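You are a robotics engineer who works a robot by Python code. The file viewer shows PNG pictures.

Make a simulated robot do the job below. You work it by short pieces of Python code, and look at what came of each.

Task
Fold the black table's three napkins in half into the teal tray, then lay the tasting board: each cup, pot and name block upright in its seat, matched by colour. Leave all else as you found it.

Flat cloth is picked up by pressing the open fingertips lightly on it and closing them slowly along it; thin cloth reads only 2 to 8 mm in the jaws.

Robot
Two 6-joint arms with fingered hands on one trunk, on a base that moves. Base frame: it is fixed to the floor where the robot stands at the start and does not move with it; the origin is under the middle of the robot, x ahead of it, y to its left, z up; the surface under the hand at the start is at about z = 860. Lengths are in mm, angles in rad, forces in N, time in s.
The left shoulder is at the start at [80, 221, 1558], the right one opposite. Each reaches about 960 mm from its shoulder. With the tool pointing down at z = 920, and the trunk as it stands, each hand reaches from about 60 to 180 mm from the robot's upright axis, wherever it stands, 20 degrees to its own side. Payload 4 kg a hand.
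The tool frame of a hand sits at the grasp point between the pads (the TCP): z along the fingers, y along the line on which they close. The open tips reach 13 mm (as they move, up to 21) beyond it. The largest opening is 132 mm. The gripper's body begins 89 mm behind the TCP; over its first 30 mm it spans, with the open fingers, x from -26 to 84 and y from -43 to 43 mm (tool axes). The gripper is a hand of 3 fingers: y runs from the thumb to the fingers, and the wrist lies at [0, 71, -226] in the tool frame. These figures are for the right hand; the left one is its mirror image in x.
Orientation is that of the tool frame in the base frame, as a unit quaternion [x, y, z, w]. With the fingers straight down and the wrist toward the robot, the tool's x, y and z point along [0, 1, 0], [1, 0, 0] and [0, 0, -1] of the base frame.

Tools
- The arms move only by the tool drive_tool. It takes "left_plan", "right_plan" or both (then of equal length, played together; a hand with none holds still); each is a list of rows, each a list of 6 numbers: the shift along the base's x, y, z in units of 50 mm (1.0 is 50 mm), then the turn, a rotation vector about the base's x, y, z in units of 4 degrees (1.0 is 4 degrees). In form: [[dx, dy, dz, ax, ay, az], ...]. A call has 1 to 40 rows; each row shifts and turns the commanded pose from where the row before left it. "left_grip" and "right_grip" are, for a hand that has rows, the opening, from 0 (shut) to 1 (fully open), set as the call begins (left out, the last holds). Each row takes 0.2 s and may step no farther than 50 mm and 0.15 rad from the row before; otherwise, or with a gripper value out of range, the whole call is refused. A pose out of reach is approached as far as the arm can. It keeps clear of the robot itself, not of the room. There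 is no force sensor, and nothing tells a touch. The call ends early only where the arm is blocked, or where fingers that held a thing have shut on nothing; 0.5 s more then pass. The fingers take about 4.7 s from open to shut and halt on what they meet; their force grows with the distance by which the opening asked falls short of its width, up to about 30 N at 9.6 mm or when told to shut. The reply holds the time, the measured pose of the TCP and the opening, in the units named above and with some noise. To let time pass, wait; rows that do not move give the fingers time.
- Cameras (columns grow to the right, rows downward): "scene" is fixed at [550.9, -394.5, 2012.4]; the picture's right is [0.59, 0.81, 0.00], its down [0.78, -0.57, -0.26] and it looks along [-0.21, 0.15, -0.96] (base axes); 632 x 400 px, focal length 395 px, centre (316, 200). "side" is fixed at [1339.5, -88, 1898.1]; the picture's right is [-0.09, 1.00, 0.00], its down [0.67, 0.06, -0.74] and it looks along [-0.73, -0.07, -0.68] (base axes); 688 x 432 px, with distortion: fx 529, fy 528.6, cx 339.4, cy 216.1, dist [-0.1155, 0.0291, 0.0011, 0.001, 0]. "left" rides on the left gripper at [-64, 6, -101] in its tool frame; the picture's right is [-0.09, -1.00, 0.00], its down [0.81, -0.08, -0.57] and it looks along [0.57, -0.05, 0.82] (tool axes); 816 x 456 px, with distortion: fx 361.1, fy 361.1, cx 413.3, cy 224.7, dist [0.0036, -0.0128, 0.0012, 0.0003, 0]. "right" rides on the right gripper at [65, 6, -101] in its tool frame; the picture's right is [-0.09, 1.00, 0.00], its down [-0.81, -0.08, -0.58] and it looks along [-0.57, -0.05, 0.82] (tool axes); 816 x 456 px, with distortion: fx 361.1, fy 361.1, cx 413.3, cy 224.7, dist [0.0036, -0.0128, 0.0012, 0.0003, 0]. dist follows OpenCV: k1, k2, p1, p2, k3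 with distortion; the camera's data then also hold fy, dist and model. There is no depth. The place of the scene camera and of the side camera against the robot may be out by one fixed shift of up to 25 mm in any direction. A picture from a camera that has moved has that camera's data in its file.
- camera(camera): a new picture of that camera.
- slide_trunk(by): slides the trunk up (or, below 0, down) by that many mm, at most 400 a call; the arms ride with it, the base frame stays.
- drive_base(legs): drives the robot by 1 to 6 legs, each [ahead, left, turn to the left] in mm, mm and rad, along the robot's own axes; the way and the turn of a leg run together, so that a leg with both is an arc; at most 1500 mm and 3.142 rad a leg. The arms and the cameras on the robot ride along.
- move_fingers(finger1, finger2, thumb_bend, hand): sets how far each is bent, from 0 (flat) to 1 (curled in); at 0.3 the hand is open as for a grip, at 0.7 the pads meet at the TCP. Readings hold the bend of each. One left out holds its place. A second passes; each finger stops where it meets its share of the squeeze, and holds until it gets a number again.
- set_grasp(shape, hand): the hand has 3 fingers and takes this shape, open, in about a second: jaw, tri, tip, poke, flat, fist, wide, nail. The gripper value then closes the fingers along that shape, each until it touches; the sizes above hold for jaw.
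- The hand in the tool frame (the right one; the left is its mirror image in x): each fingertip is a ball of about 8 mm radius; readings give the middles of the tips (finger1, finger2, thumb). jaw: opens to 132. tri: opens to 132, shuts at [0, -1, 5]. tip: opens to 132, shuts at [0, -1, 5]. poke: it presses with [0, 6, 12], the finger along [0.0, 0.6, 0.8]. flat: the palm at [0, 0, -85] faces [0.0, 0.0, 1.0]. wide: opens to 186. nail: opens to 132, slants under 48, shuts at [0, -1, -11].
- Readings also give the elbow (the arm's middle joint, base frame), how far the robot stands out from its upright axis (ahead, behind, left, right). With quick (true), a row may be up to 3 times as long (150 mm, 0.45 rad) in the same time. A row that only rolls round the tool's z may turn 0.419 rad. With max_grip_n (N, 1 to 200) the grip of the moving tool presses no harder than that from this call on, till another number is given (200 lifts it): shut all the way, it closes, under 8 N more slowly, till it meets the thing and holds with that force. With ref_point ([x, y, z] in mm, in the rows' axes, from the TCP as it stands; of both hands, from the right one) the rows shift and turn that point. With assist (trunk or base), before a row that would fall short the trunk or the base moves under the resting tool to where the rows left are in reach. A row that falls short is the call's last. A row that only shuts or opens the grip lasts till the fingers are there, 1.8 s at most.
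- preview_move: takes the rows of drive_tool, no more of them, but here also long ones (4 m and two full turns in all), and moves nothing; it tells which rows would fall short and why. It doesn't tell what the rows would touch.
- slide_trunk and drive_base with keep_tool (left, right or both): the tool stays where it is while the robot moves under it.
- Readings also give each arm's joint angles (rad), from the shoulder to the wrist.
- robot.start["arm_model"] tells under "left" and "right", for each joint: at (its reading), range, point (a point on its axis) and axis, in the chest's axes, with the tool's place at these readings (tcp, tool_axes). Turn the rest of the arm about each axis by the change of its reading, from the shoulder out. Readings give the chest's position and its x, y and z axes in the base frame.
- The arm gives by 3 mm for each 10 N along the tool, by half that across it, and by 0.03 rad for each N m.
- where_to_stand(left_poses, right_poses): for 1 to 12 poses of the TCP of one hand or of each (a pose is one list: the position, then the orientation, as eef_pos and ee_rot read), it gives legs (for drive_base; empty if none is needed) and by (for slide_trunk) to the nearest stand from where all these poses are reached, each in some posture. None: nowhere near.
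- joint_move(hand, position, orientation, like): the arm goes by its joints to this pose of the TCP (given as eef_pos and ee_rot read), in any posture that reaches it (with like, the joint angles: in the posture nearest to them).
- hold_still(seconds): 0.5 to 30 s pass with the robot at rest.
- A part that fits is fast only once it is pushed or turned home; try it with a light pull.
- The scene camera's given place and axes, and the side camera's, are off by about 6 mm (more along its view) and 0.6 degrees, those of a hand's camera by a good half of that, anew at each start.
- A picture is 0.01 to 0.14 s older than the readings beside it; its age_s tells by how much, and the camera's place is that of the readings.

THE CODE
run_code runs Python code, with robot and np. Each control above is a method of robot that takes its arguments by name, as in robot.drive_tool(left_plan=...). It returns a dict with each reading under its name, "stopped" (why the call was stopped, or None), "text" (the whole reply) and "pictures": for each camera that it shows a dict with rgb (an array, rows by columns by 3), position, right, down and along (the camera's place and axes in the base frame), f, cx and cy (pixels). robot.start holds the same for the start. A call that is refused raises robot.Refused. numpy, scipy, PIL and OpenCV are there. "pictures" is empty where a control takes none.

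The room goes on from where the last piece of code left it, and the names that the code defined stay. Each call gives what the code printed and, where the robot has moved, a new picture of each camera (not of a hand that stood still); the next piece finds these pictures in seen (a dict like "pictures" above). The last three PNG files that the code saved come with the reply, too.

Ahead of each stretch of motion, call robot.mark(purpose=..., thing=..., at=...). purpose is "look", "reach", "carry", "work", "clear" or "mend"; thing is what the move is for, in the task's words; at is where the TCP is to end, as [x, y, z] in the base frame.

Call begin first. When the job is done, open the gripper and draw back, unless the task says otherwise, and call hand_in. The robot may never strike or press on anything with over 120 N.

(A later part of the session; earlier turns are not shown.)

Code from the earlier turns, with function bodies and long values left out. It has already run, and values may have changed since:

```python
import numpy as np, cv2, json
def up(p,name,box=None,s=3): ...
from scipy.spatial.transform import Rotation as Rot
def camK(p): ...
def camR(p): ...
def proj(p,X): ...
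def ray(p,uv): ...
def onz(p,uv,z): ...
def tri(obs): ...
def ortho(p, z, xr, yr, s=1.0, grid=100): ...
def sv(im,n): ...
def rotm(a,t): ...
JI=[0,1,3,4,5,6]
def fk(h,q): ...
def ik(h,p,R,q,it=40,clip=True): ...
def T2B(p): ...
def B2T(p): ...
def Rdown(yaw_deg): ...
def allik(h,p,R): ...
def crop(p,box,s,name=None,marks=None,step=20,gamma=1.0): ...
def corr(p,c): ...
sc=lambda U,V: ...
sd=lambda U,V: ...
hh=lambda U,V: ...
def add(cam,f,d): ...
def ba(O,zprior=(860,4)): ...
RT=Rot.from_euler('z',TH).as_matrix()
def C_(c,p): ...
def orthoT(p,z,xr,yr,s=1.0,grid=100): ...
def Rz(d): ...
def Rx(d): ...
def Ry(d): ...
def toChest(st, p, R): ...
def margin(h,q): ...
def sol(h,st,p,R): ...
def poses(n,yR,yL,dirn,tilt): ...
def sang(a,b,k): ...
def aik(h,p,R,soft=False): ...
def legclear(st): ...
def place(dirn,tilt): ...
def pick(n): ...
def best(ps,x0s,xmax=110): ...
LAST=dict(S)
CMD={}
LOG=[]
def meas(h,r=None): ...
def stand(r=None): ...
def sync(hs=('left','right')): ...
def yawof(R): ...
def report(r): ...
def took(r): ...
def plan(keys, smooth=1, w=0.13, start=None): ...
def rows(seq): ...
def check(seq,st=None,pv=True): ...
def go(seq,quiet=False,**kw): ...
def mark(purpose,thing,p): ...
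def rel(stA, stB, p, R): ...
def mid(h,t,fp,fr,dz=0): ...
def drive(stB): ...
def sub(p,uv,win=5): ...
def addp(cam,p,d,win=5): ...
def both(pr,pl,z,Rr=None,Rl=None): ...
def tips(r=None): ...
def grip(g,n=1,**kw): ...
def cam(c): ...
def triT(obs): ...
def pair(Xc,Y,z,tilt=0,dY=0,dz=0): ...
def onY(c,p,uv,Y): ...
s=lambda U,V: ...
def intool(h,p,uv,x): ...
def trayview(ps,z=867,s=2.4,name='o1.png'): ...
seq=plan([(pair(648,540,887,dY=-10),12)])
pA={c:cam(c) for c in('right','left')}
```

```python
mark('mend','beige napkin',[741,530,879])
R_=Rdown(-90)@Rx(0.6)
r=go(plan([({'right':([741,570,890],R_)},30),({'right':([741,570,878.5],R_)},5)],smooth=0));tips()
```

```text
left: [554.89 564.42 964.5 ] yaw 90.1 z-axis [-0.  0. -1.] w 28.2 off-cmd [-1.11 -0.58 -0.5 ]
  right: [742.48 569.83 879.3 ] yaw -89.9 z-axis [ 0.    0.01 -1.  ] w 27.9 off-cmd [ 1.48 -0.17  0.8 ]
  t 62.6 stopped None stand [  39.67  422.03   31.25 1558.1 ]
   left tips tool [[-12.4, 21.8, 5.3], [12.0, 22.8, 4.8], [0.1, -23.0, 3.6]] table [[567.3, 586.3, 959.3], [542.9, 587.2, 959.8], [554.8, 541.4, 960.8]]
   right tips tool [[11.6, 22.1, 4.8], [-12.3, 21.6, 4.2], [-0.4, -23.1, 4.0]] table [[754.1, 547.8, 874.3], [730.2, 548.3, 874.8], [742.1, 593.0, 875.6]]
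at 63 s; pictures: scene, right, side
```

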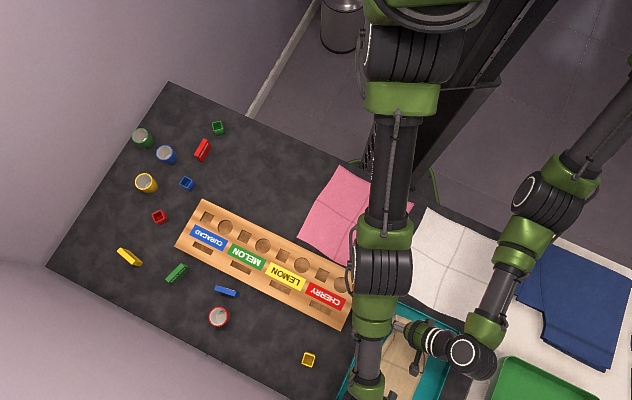

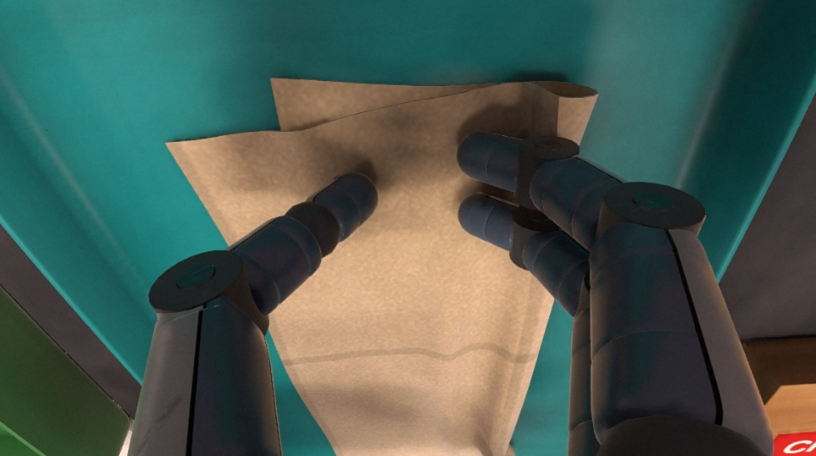

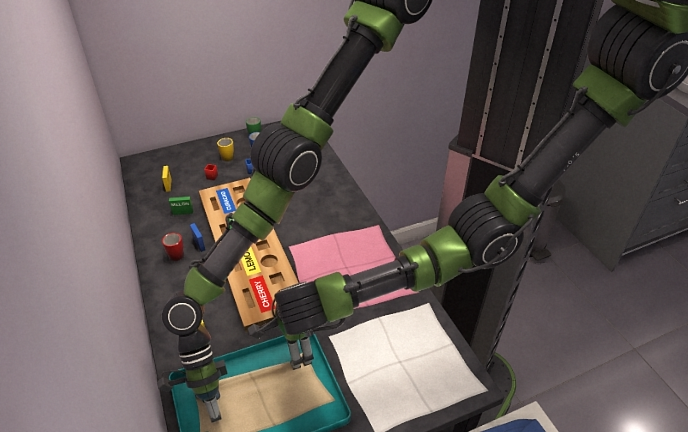

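```python
p0=seen['right']
r=go(plan([({'right':([741,566,877.8],R_)},-1),({'right':([741,550,877.8],R_)},5)],smooth=0))
trayview([('right',p0),('right',cam('right'))])
```

```text
left: [554.98 564.6  964.6 ] yaw 90.1 z-axis [-0.  0. -1.] w 28.2 off-cmd [-1.02 -0.4  -0.4 ]
  right: [742.47 550.73 879.5 ] yaw -89.9 z-axis [ 0.    0.01 -1.  ] w 28.2 off-cmd [1.47 0.73 1.7 ]
  t 64.2 stopped None stand [  39.67  422.03   31.25 1558.1 ]
at 64 s; pictures: scene, right, side, o1.png
```

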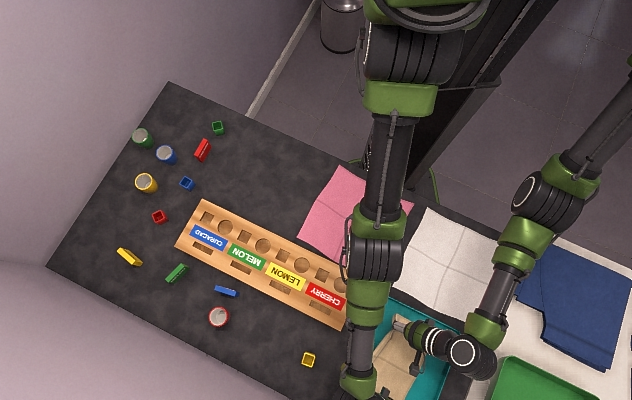

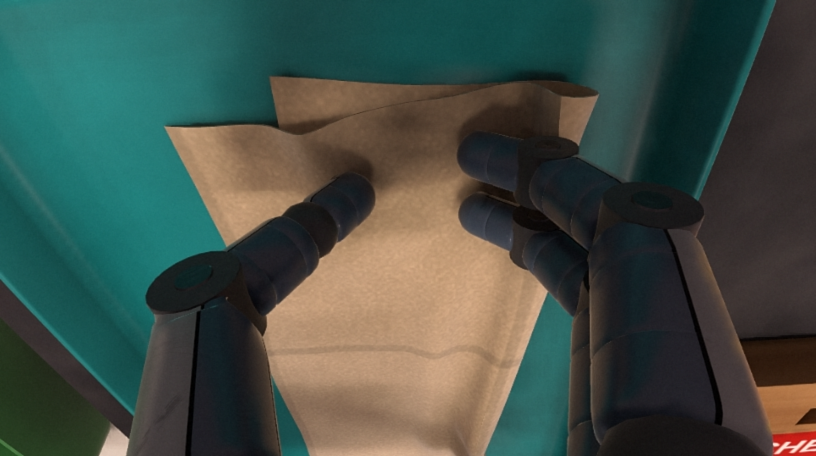

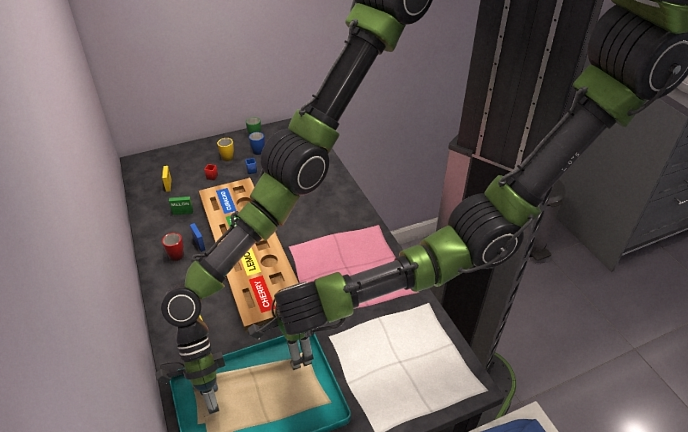

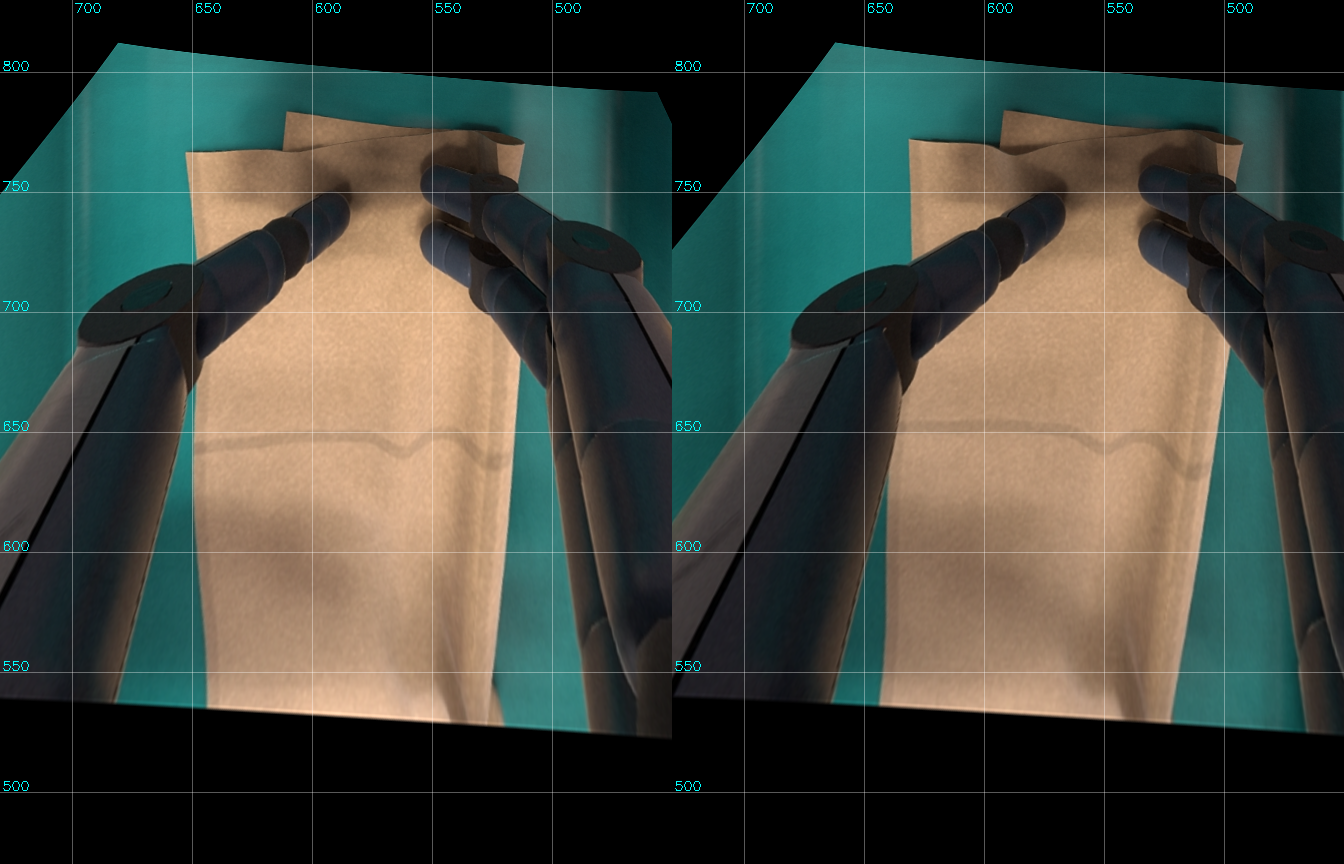

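```python
mark('mend','beige napkin',[741,630,890])
r=go(plan([({'right':([741,583,877.8],R_)},7)],smooth=0),quiet=True)
R6=Rdown(-90)@Rx(-6)
r=go(plan([({'right':([741,584,892],R_)},-1),({'right':([742,630,894],R6)},25)],smooth=0));tips()
trayview([('right',cam('right')),('left',cam('left'))],z=865)
```

```text
left: [555.15 563.83 965.1 ] yaw 90.1 z-axis [-0.  0. -1.] w 28.2 off-cmd [-0.85 -1.17  0.1 ]
  right: [740.79 592.77 893.5 ] yaw -90.0 z-axis [-0.   -0.05 -1.  ] w 27.9 off-cmd [ -1.21 -37.23  -0.5 ]
  t 67.1 stopped None stand [  39.67  422.03   31.25 1557.7 ]
   left tips tool [[-12.4, 21.8, 5.3], [12.0, 22.8, 4.8], [0.1, -23.0, 3.6]] table [[567.5, 585.7, 959.9], [543.1, 586.6, 960.4], [555.1, 540.8, 961.4]]
   right tips tool [[12.7, 21.7, 6.0], [-12.3, 21.6, 4.2], [0.6, -24.3, 4.3]] table [[753.5, 570.8, 888.6], [728.5, 571.0, 890.4], [741.4, 616.8, 888.0]]
at 67 s; pictures: scene, right, side, o1.png
```

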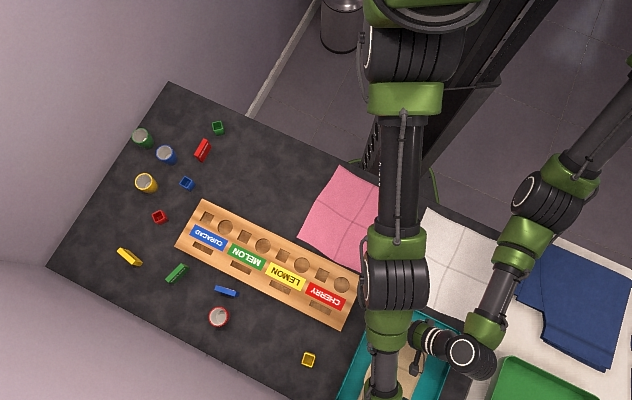

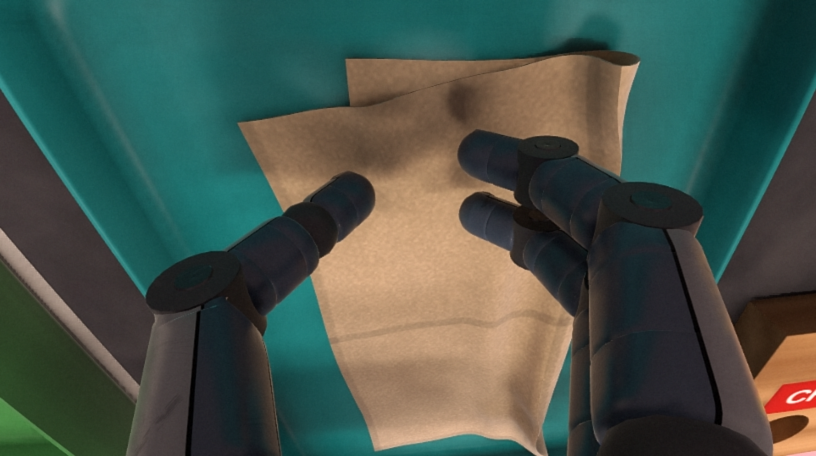

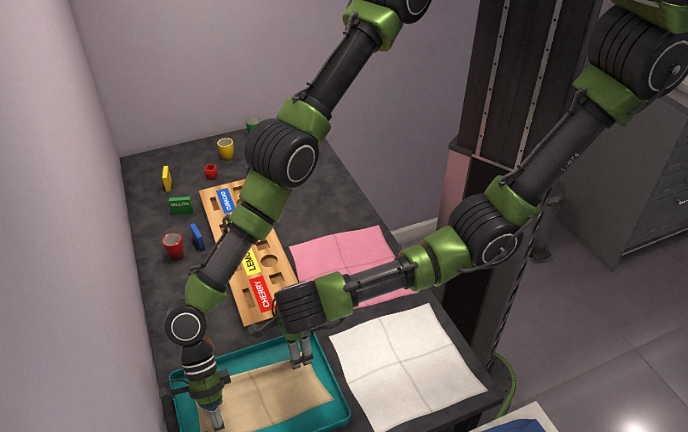

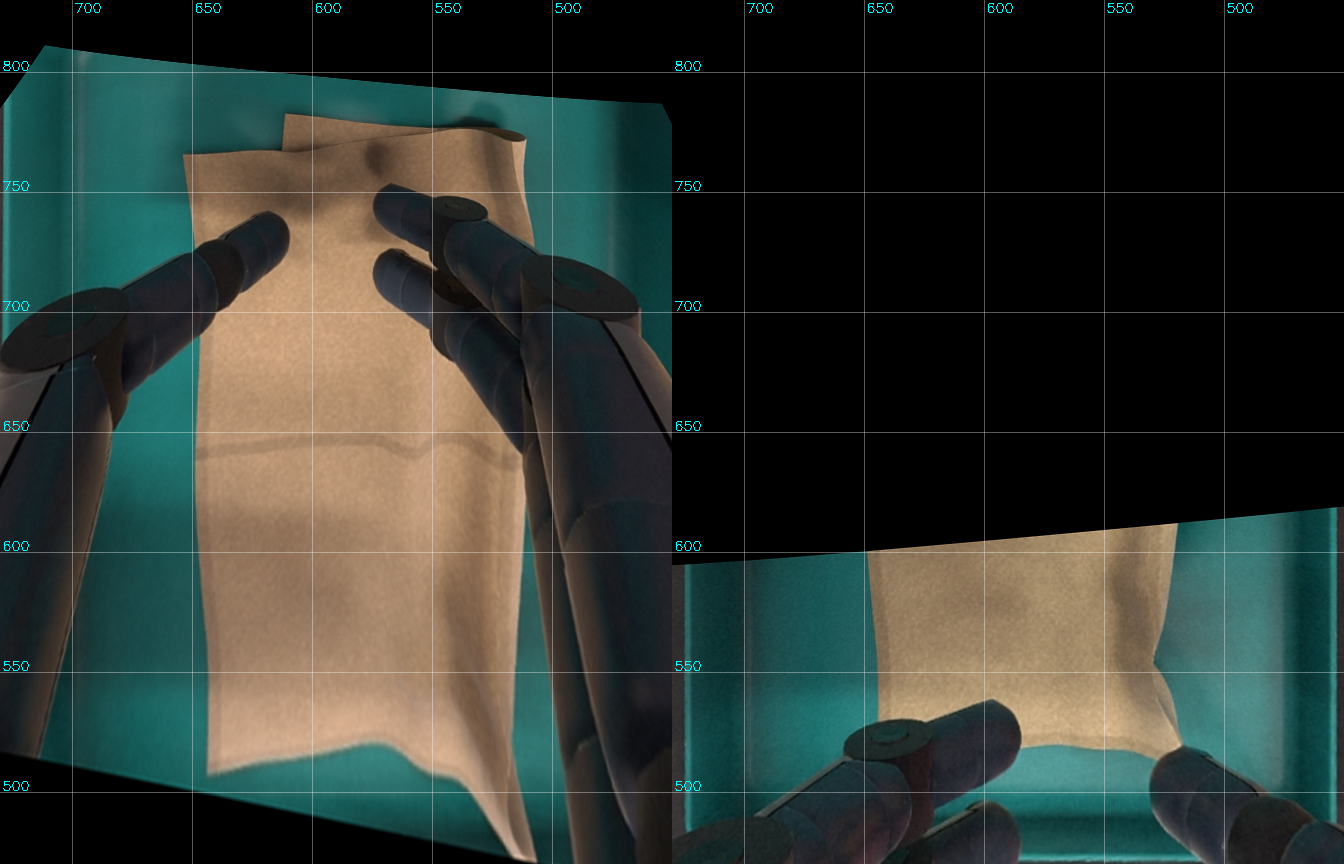

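```python
print(r['text'][-500:]);print(r['right_joint angles'])
for cz in(1530,1500,1480):
    st=stand();st[3]=cz
    print(cz,sol('right',st,[742,625,880],R6),sol('left',st,[545,612,880],Rdown(90)),sol('left',st,*meas('left')))
```

```text
0.81, -0.84, 1.52]
right_elbow: [600.0, -250.0, 1345.0]
right hand out of reach, approached as far as the arm can: row 3 (row 3: the arm is stretched; short by 24.0 mm and 0.052 rad)
right joints allow a turn about the tool's z of: [0.0, 0.0]
trunk travel left (down, up): [-811.0, 29.0]
robot x, y, heading: [391.8, 161.8, -0.54]
stands out: [770.0, 290.0, 320.0, 340.0]
chest position: [394.3, 157.3, 1557.7]
chest axes: [[0.8584, -0.513, -0.0029], [0.513, 0.8584, 0.0011], [0.0019, -0.0024, 1.0]]
[0.082, 0.869, 0.0, 0.119, 0.81, -0.84, 1.52]
1530 [ 0.    0.   -0.05  0.   -1.    0.  ] [-0.49  0.56  0.75  0.71 -1.4   1.36] [-0.58  0.51  1.08  0.69 -1.56  1.61]
1500 [ 0.02  0.76  0.49  0.6  -1.02  1.84] [-0.49  0.51  0.91  0.7  -1.5   1.44] [-0.58  0.51  1.17  0.69 -1.63  1.67]
1480 [ 0.02  0.71  0.66  0.57 -1.11  1.91] [-0.49  0.5   1.    0.7  -1.55  1.48] [-0.58  0.51  1.23  0.7  -1.68  1.71]
at 67 s; pictures: none, as the robot has not moved
```

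```python
def go(seq,quiet=False,force=False,**kw):
    st_=stand()
    for h,s in seq.items():
        m=min(margin(h,sol(h,st_,p,R)) for p,R in s[1:])
        if m<-0.08 and not force: raise Exception(f'{h} margin {m}')
    r=took(robot.drive_tool(**rows(seq),**kw))
    for h,s in seq.items():CMD[h]=s[-1]
    bad=r['stopped'] or 'reach' in r['text'] or 'short' in r['text']
    if not quiet or bad:report(r)
    if bad:
        print([l for l in r['text'].split('\n') if 'row' in l or 'stop' in l]);sync(list(seq));raise Exception('call ended early')
    return r
def trunk(by,keep=None):
    r=took(robot.slide_trunk(by=float(by),**({'keep_tool':keep} if keep else {})));sync();report(r);return r
r=trunk(-60,'both')
r=go(plan([({'right':([742,618,888],R6)},15),({'right':([742,618.5,879],R6)},4)],smooth=0));tips()
```

```text
left: [555.61 564.49 964.9 ] yaw 90.1 z-axis [-0.  0. -1.] w 28.2 off-cmd [0. 0. 0.]
  right: [741.57 593.83 892.6 ] yaw -90.0 z-axis [-0.   -0.05 -1.  ] w 27.9 off-cmd [0. 0. 0.]
  t 68.0 stopped None stand [  39.67  422.03   31.25 1554.2 ]
Traceback (most recent call last):
  File "code41", line 17, in <module>
    r=go(plan([({'right':([742,618,888],R6)},15),({'right':([742,618.5,879],R6)},4)],smooth=0));tips()
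  File "code41", line 6, in go
    if m<-0.08 and not force: raise Exception(f'{h} margin {m}')
                              ^^^^^^^^^^^^^^^^^^^^^^^^^^^^^^^^^^
Exception: right margin -0.5289432047420629
at 68 s; pictures: scene, side
```

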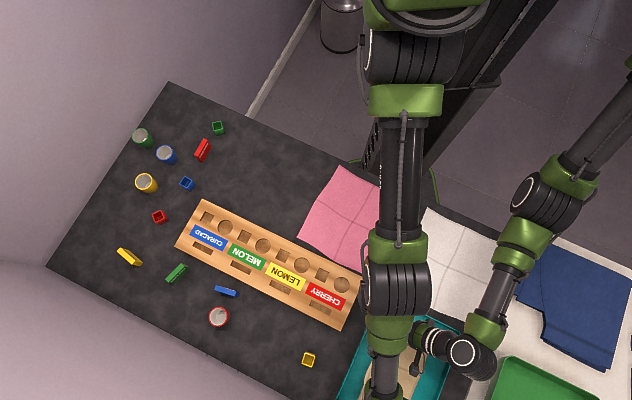

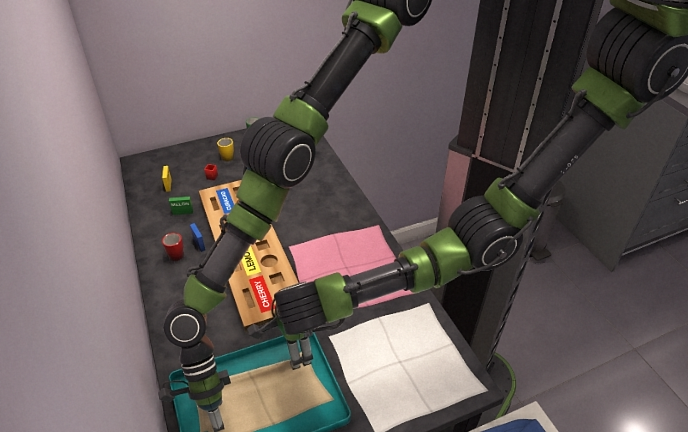

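```python
print(LOG[-1]['text'][-300:],LOG[-1]['right_joint angles'])
seq=plan([({'right':([742,600,962],R6)},30)],smooth=0);check(seq)
```

```text
, approached as far as the arm can: row 1
trunk travel left (down, up): [-806.0, 34.0]
robot x, y, heading: [391.8, 161.8, -0.54]
stands out: [770.0, 290.0, 320.0, 340.0]
chest position: [395.4, 157.1, 1554.2]
chest axes: [[0.8584, -0.5129, -0.0035], [0.5129, 0.8584, 0.0009], [0.0025, -0.0026, 1.0]] [0.08, 0.906, 0.0, 0.051, 0.833, -0.819, 1.489]
  right 3 rows; q min [ 0.    0.   -0.01  0.   -1.2   0.  ] max [ 0.07  0.69  0.81  0.66 -1.    1.92] maxstep 1.76
right hand would fall short: row 1, 2, 3 (row 1: joint 3 at its end (1 is at the shoulder); short by 21.0 mm and 0.017 rad; another posture of the arm reaches the last pose; with assist the robot looks for a place from which the rows are in reach)
right fingertips at the last pose, as now bent (base frame): [[861.0, -397.0, 959.0], [850.0, -376.0, 960.0], [896.0, -365.0, 957.0]]
at 68 s; pictures: scene, side
```

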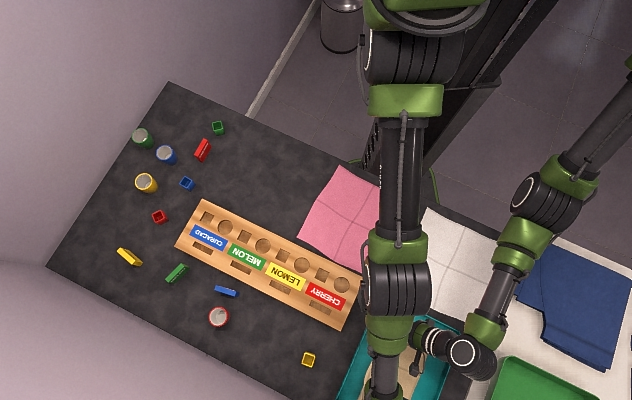

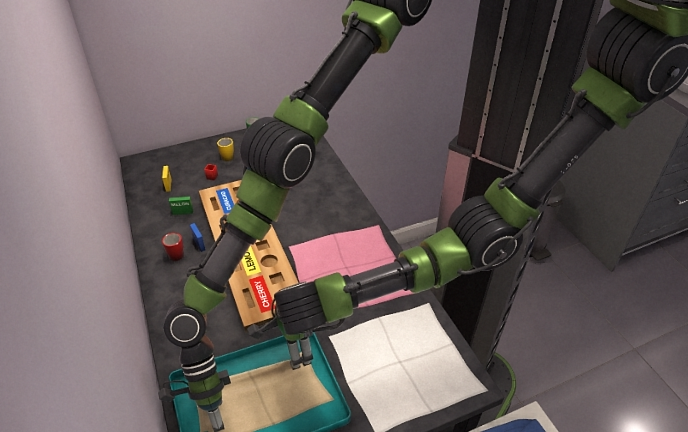

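```python
def fkT(h,q,st=None):
    st=stand() if st is None else st
    _,_,Rc,o=toChest(st,np.zeros(3),np.eye(3));p,R,pts,_=fk(h,q);return Rc@p+o,Rc@R,pts@Rc.T+o
qa=np.array(LAST['right_joint angles'])[JI];tgt=np.array([738,605,965.]);qb=sol('right',stand(),tgt,R6);print(qa,qb)
for f in np.linspace(0,1,9):
    p,R,pts=fkT('right',qa+(qb-qa)*f);print(p,'cam',p+R@[84,6,-101])
```

```text
[ 0.08  0.91  0.05  0.83 -0.82  1.49] [ 0.04  0.63  0.84  0.55 -1.2   1.94]
[740.39 594.43 896.25] cam [823.97 593.13 997.78]
[743.86 600.84 902.13] cam [ 827.73  599.8  1003.41]
[746.18 605.71 908.87] cam [ 830.31  605.19 1009.94]
[747.41 609.07 916.43] cam [ 831.72  609.28 1017.34]
[747.57 610.94 924.76] cam [ 832.    612.02 1025.58]
[746.7  611.39 933.85] cam [ 831.15  613.4  1034.63]
[744.81 610.46 943.66] cam [ 829.2   613.41 1044.47]
[741.91 608.2  954.18] cam [ 826.14  612.03 1055.09]
[737.98 604.67 965.38] cam [ 821.98  609.26 1066.45]
at 68 s; pictures: none, as the robot has not moved
```

```python
def jmove(h,p,R,like=None):
    q=sol(h,stand(),p,R) if like is None else like
    r=took(robot.joint_move(hand=h,position=[float(x) for x in T2B(p)],orientation=[float(x) for x in Rot.from_matrix(RT@R).as_quat()],like=[float(x) for x in np.insert(q,2,0)]));sync([h]);report(r);return r
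mark('mend','beige napkin',[742,618,879])
r=jmove('right',[725,605,965],R6);print(r['right_joint angles'])
r=trunk(-58)
r=go(plan([({'right':([742,618,888],R6)},15),({'right':([742,618.5,879],R6)},4)],smooth=0));tips()
```

```text
left: [555.79 564.62 964.9 ] yaw 90.1 z-axis [-0.  0. -1.] w 28.2 off-cmd [0.18 0.13 0.  ]
  right: [725.13 605.1  965.1 ] yaw -90.0 z-axis [ 0.   -0.1  -0.99] w 27.9 off-cmd [0. 0. 0.]
  t 70.2 stopped None stand [  39.67  422.03   31.25 1553.  ]
[0.03, 0.567, 0.0, 0.944, 0.539, -1.237, 1.977]
  left: [555.08 564.77 907.  ] yaw 90.1 z-axis [-0.  0. -1.] w 28.2 off-cmd [0. 0. 0.]
  right: [724.86 605.01 907.8 ] yaw -90.0 z-axis [ 0.   -0.1  -0.99] w 27.9 off-cmd [0. 0. 0.]
  t 71.5 stopped None stand [  39.67  422.03   31.25 1495.3 ]
  left: [554.72 564.74 906.8 ] yaw 90.1 z-axis [-0.  0. -1.] w 28.2 off-cmd [-0.36 -0.04 -0.2 ]
  right: [742.08 619.45 881.  ] yaw -89.9 z-axis [ 0.   -0.1  -0.99] w 27.9 off-cmd [0.08 0.95 2.  ]
  t 72.9 stopped None stand [  39.67  422.03   31.25 1495.5 ]
   left tips tool [[-12.4, 21.8, 5.3], [12.0, 22.8, 4.8], [0.1, -23.0, 3.6]] table [[567.1, 586.6, 901.6], [542.7, 587.5, 902.1], [554.7, 541.8, 903.1]]
   right tips tool [[12.7, 21.7, 6.0], [-12.3, 21.6, 4.2], [0.4, -22.6, 4.3]] table [[754.8, 597.3, 877.3], [729.8, 597.5, 879.0], [742.4, 641.5, 874.4]]
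at 73 s; pictures: scene, right, left, side
```

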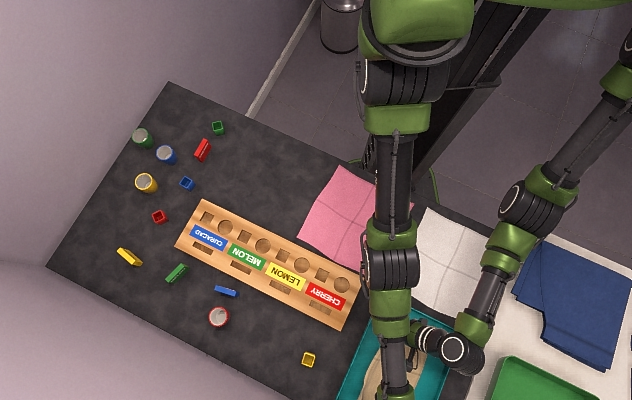

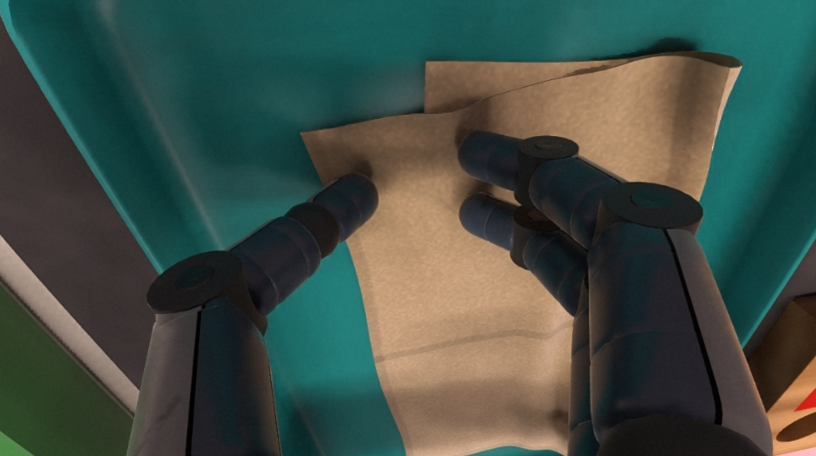

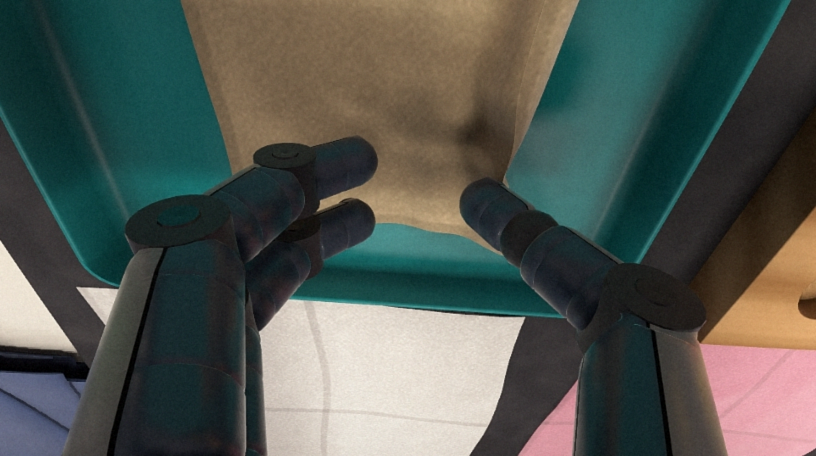

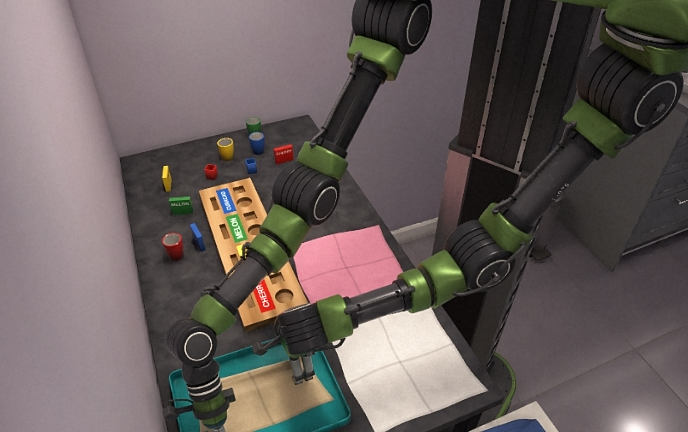

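```python
p0=seen['right']
r=go(plan([({'right':([743,592,879.5],R6)},6)],smooth=0));tips()
trayview([('right',p0),('right',cam('right'))],z=865)
```

```text
left: [555.11 564.19 907.  ] yaw 90.1 z-axis [-0.  0. -1.] w 28.2 off-cmd [ 0.03 -0.58  0.  ]
  right: [743.4  593.65 881.8 ] yaw -90.0 z-axis [ 0.  -0.1 -1. ] w 27.3 off-cmd [0.4  1.65 2.3 ]
  t 74.2 stopped None stand [  39.67  422.03   31.25 1495.3 ]
   left tips tool [[-12.4, 21.8, 5.3], [12.0, 22.8, 4.8], [0.1, -23.0, 3.6]] table [[567.5, 586.0, 901.8], [543.1, 587.0, 902.3], [555.0, 541.2, 903.3]]
   right tips tool [[12.7, 21.7, 6.0], [-12.3, 21.6, 4.2], [0.2, -24.2, 4.8]] table [[756.1, 571.5, 878.0], [731.1, 571.8, 879.7], [743.6, 617.3, 874.7]]
at 74 s; pictures: scene, right, side, o1.png
```

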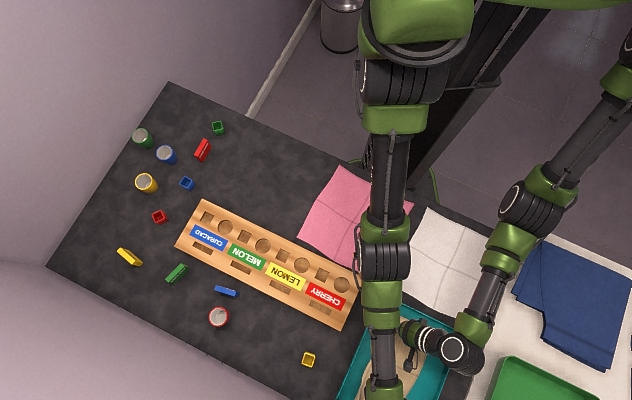

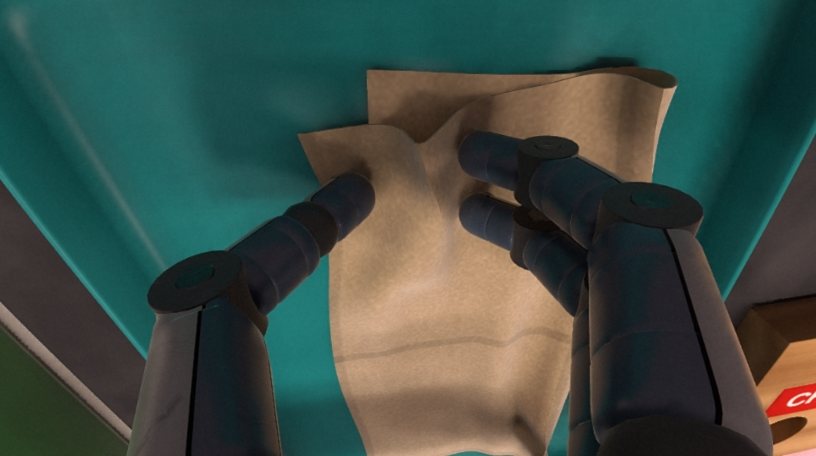

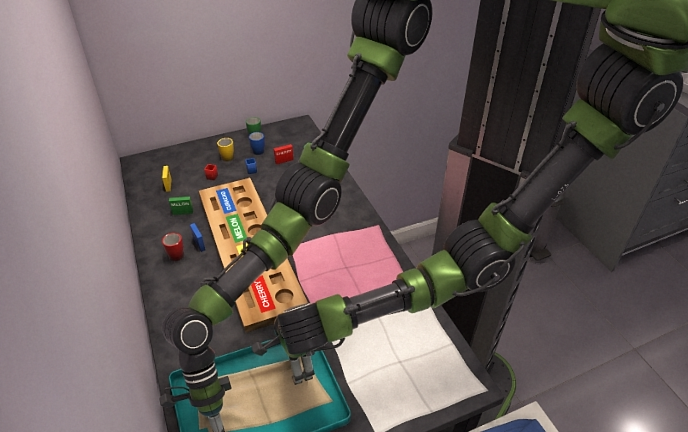

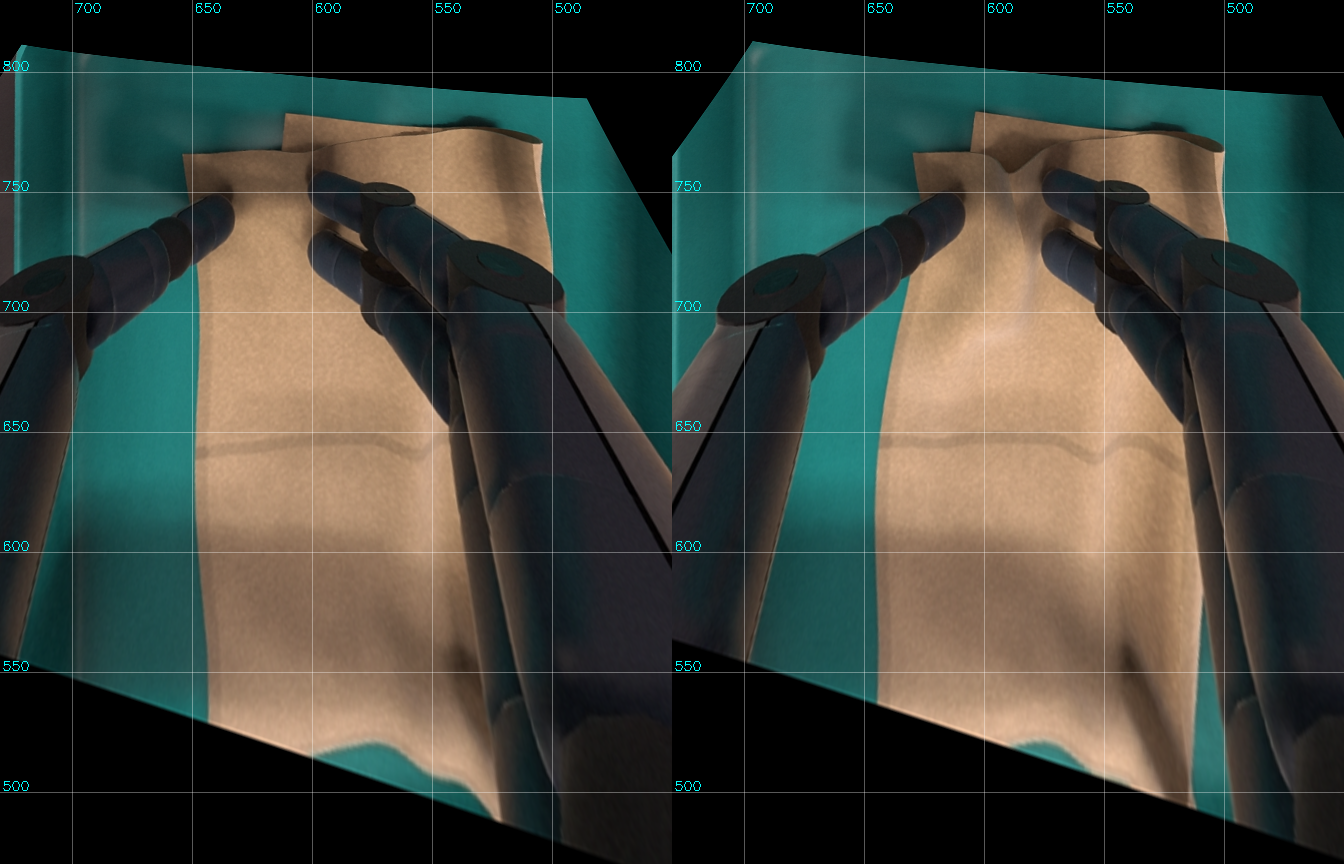

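```python
R4=Rdown(-90)@Rx(-4)
r=go(plan([({'right':([743,588,879.5],R6)},-1),({'right':([743,587,884.5],R4)},-1),({'right':([743,562,884.5],R4)},7)],smooth=0));tips()
trayview([('right',cam('right')),('side',cam('side'))],z=865)
```

```text
left: [555.61 564.49 906.9 ] yaw 90.1 z-axis [-0.  0. -1.] w 28.2 off-cmd [ 0.53 -0.28 -0.1 ]
  right: [742.7  561.46 884.  ] yaw -90.0 z-axis [-0.   -0.07 -1.  ] w 29.4 off-cmd [-0.3  -0.54 -0.5 ]
  t 75.9 stopped None stand [  39.67  422.03   31.25 1495.3 ]
   left tips tool [[-12.4, 21.8, 5.3], [12.0, 22.8, 4.8], [0.1, -23.0, 3.6]] table [[568.0, 586.3, 901.7], [543.6, 587.3, 902.2], [555.5, 541.5, 903.2]]
   right tips tool [[12.7, 21.7, 6.0], [-12.3, 21.6, 4.2], [0.3, -22.8, 4.6]] table [[755.4, 539.4, 879.5], [730.4, 539.6, 881.4], [743.0, 583.9, 877.8]]
at 76 s; pictures: scene, right, side, o1.png
```

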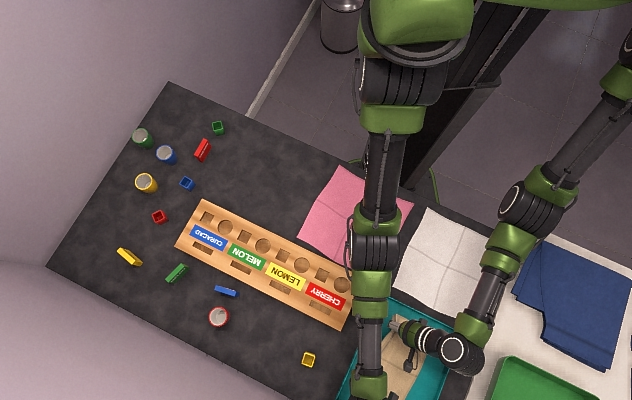

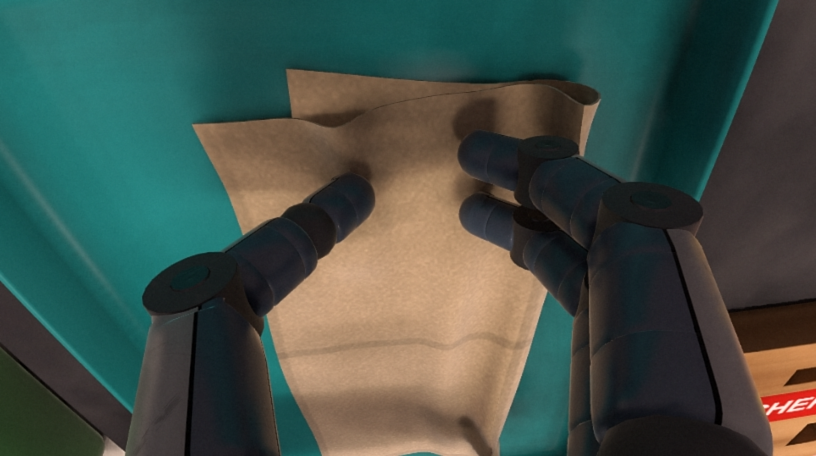

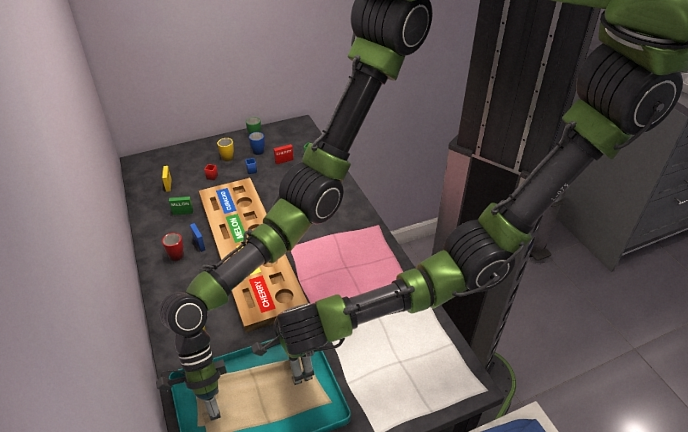

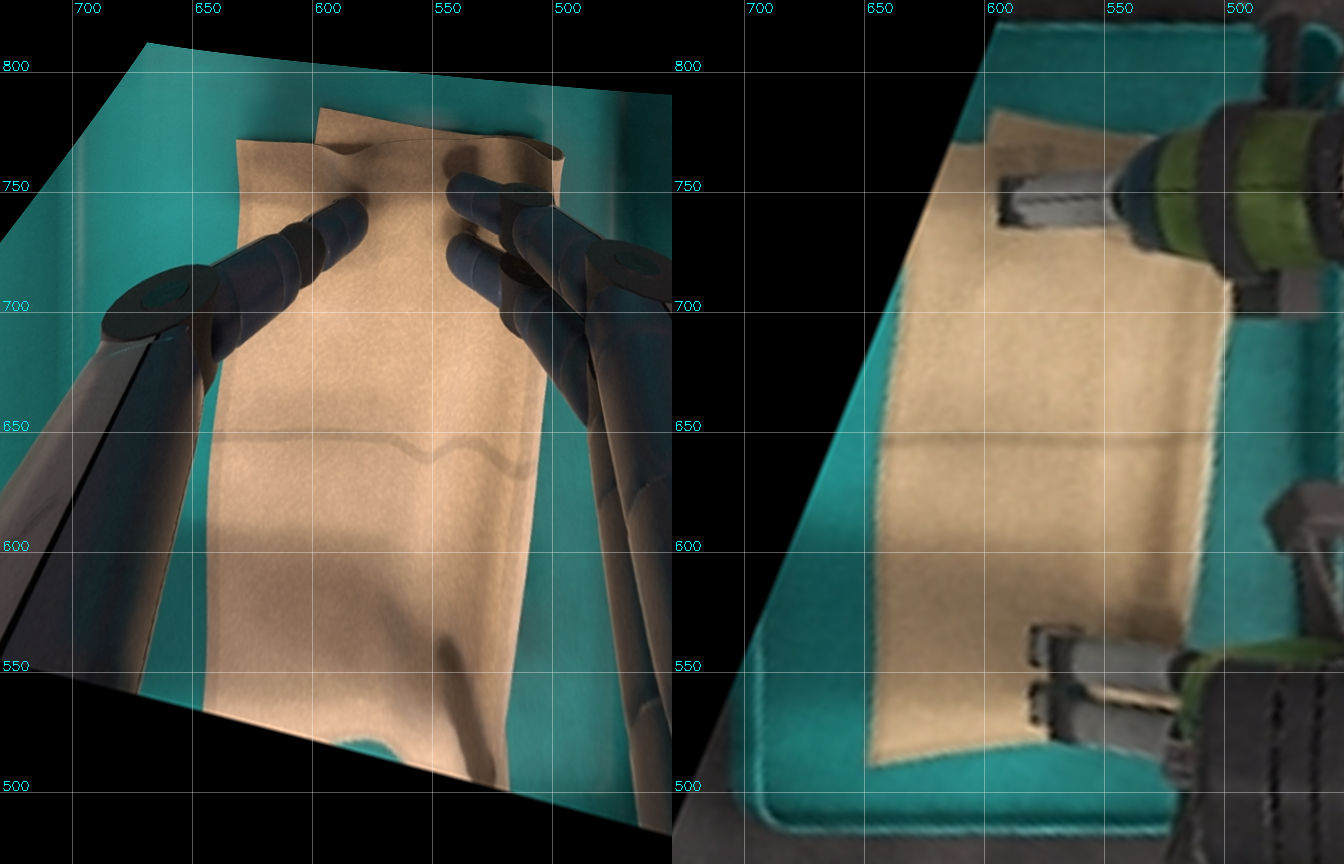

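```python
mark('mend','beige napkin',[741,598,878])
r=go(plan([({'right':([741,562,878],R_)},-2),({'right':([740,598,878],R_)},7),({'right':([739,596,900],R_)},-2)],smooth=0))
trayview([('right',cam('right')),('left',cam('left')),('side',cam('side')),('scene',cam('scene'))],z=868)
```

```text
left: [555.75 564.76 906.8 ] yaw 90.1 z-axis [-0.  0. -1.] w 28.2 off-cmd [ 0.67 -0.01 -0.2 ]
  right: [738.21 595.6  899.4 ] yaw -90.1 z-axis [-0.01  0.01 -1.  ] w 27.3 off-cmd [-0.79 -0.4  -0.6 ]
  t 78.6 stopped None stand [  39.67  422.03   31.25 1495.3 ]
at 79 s; pictures: scene, right, side, o1.png
```

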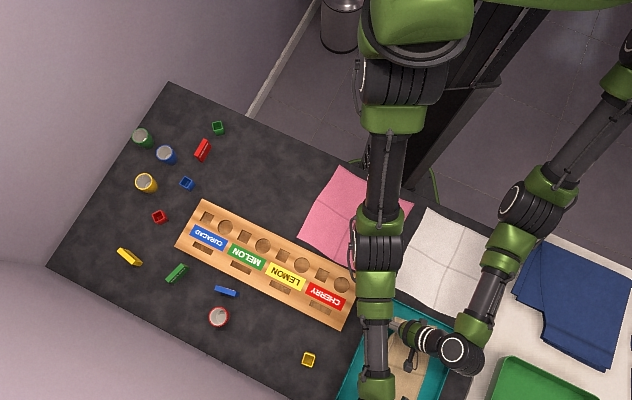

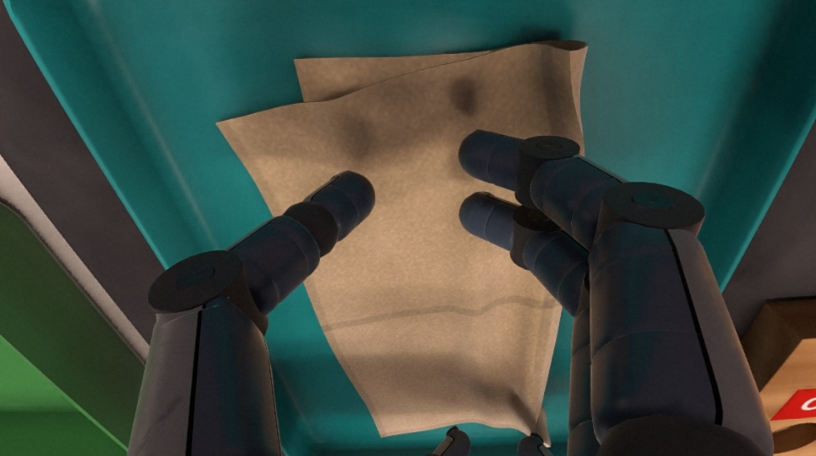

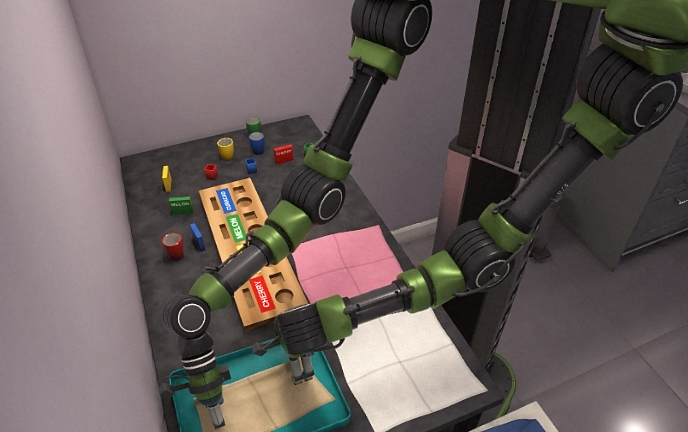

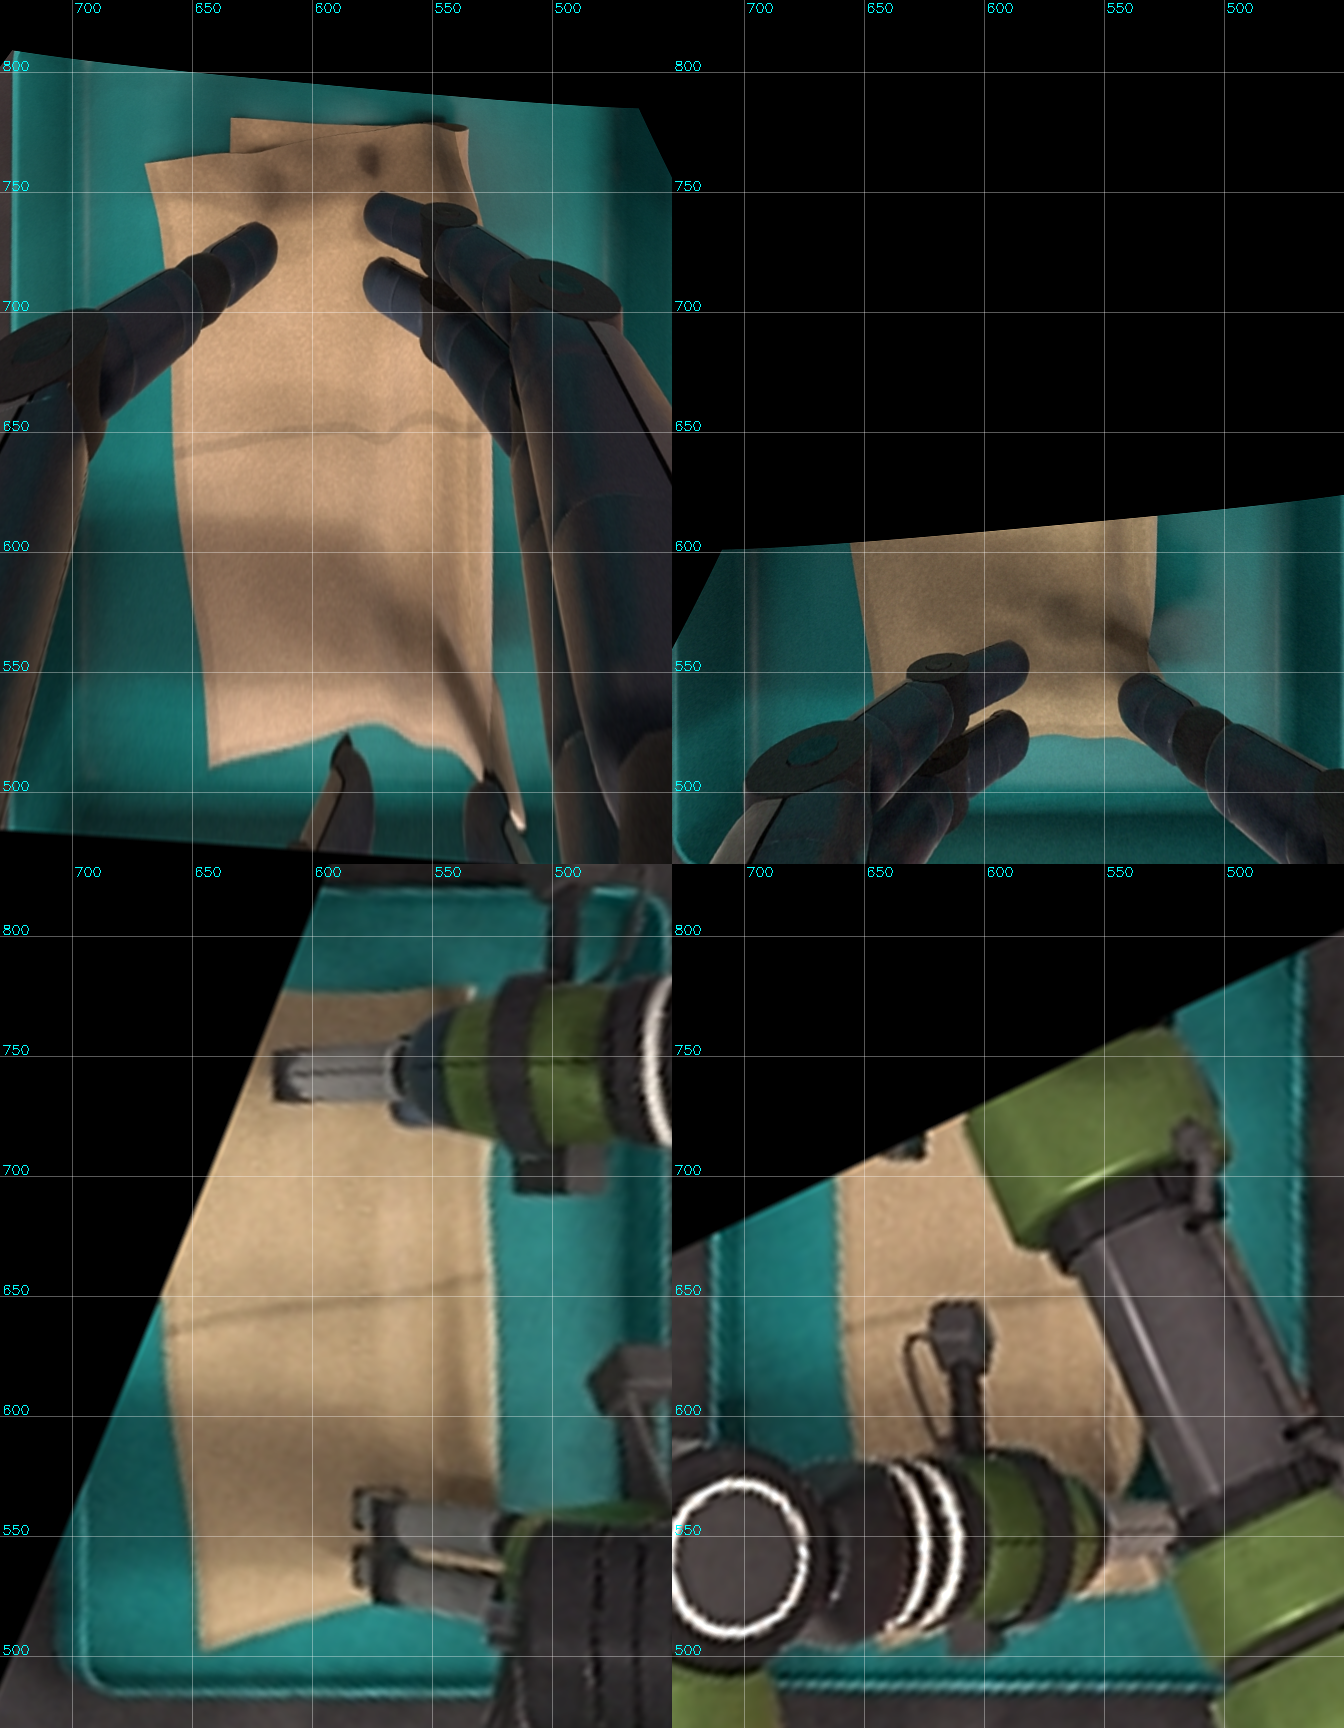

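```python
RRf=Rdown(-90)@Rx(4.2);RLf=Rdown(90)@Rx(-2.6)
pr,pl=(740,539),(560,540)
mark('mend','beige napkin',[740,539,877])
r=go(plan([(both(pr,pl,903,RRf,RLf),20),(both(pr,pl,884,RRf,RLf),-2),(both(pr,pl,876.8,RRf,RLf),-2)],smooth=0),left_grip=33/132,right_grip=33/132,max_grip_n=200);tips()
```

```text
left: [560.7  539.42 879.4 ] yaw 90.1 z-axis [-0.    0.04 -1.  ] w 33.6 off-cmd [ 0.7  -0.58  2.6 ]
  right: [740.04 537.99 879.7 ] yaw -89.9 z-axis [ 0.    0.07 -1.  ] w 31.5 off-cmd [ 0.04 -1.01  2.9 ]
  t 80.3 stopped None stand [  39.75  421.99   31.25 1495.6 ]
   left tips tool [[-11.9, 24.9, 5.1], [11.8, 25.5, 4.8], [-0.2, -24.5, 4.0]] table [[572.6, 564.5, 875.3], [548.9, 565.1, 875.7], [560.9, 515.1, 874.4]]
   right tips tool [[12.3, 24.6, 5.1], [-12.0, 23.3, 5.5], [0.6, -24.9, 4.7]] table [[752.4, 513.9, 872.8], [728.1, 515.1, 872.5], [740.6, 563.2, 876.8]]
at 80 s; pictures: scene, right, left, side
```

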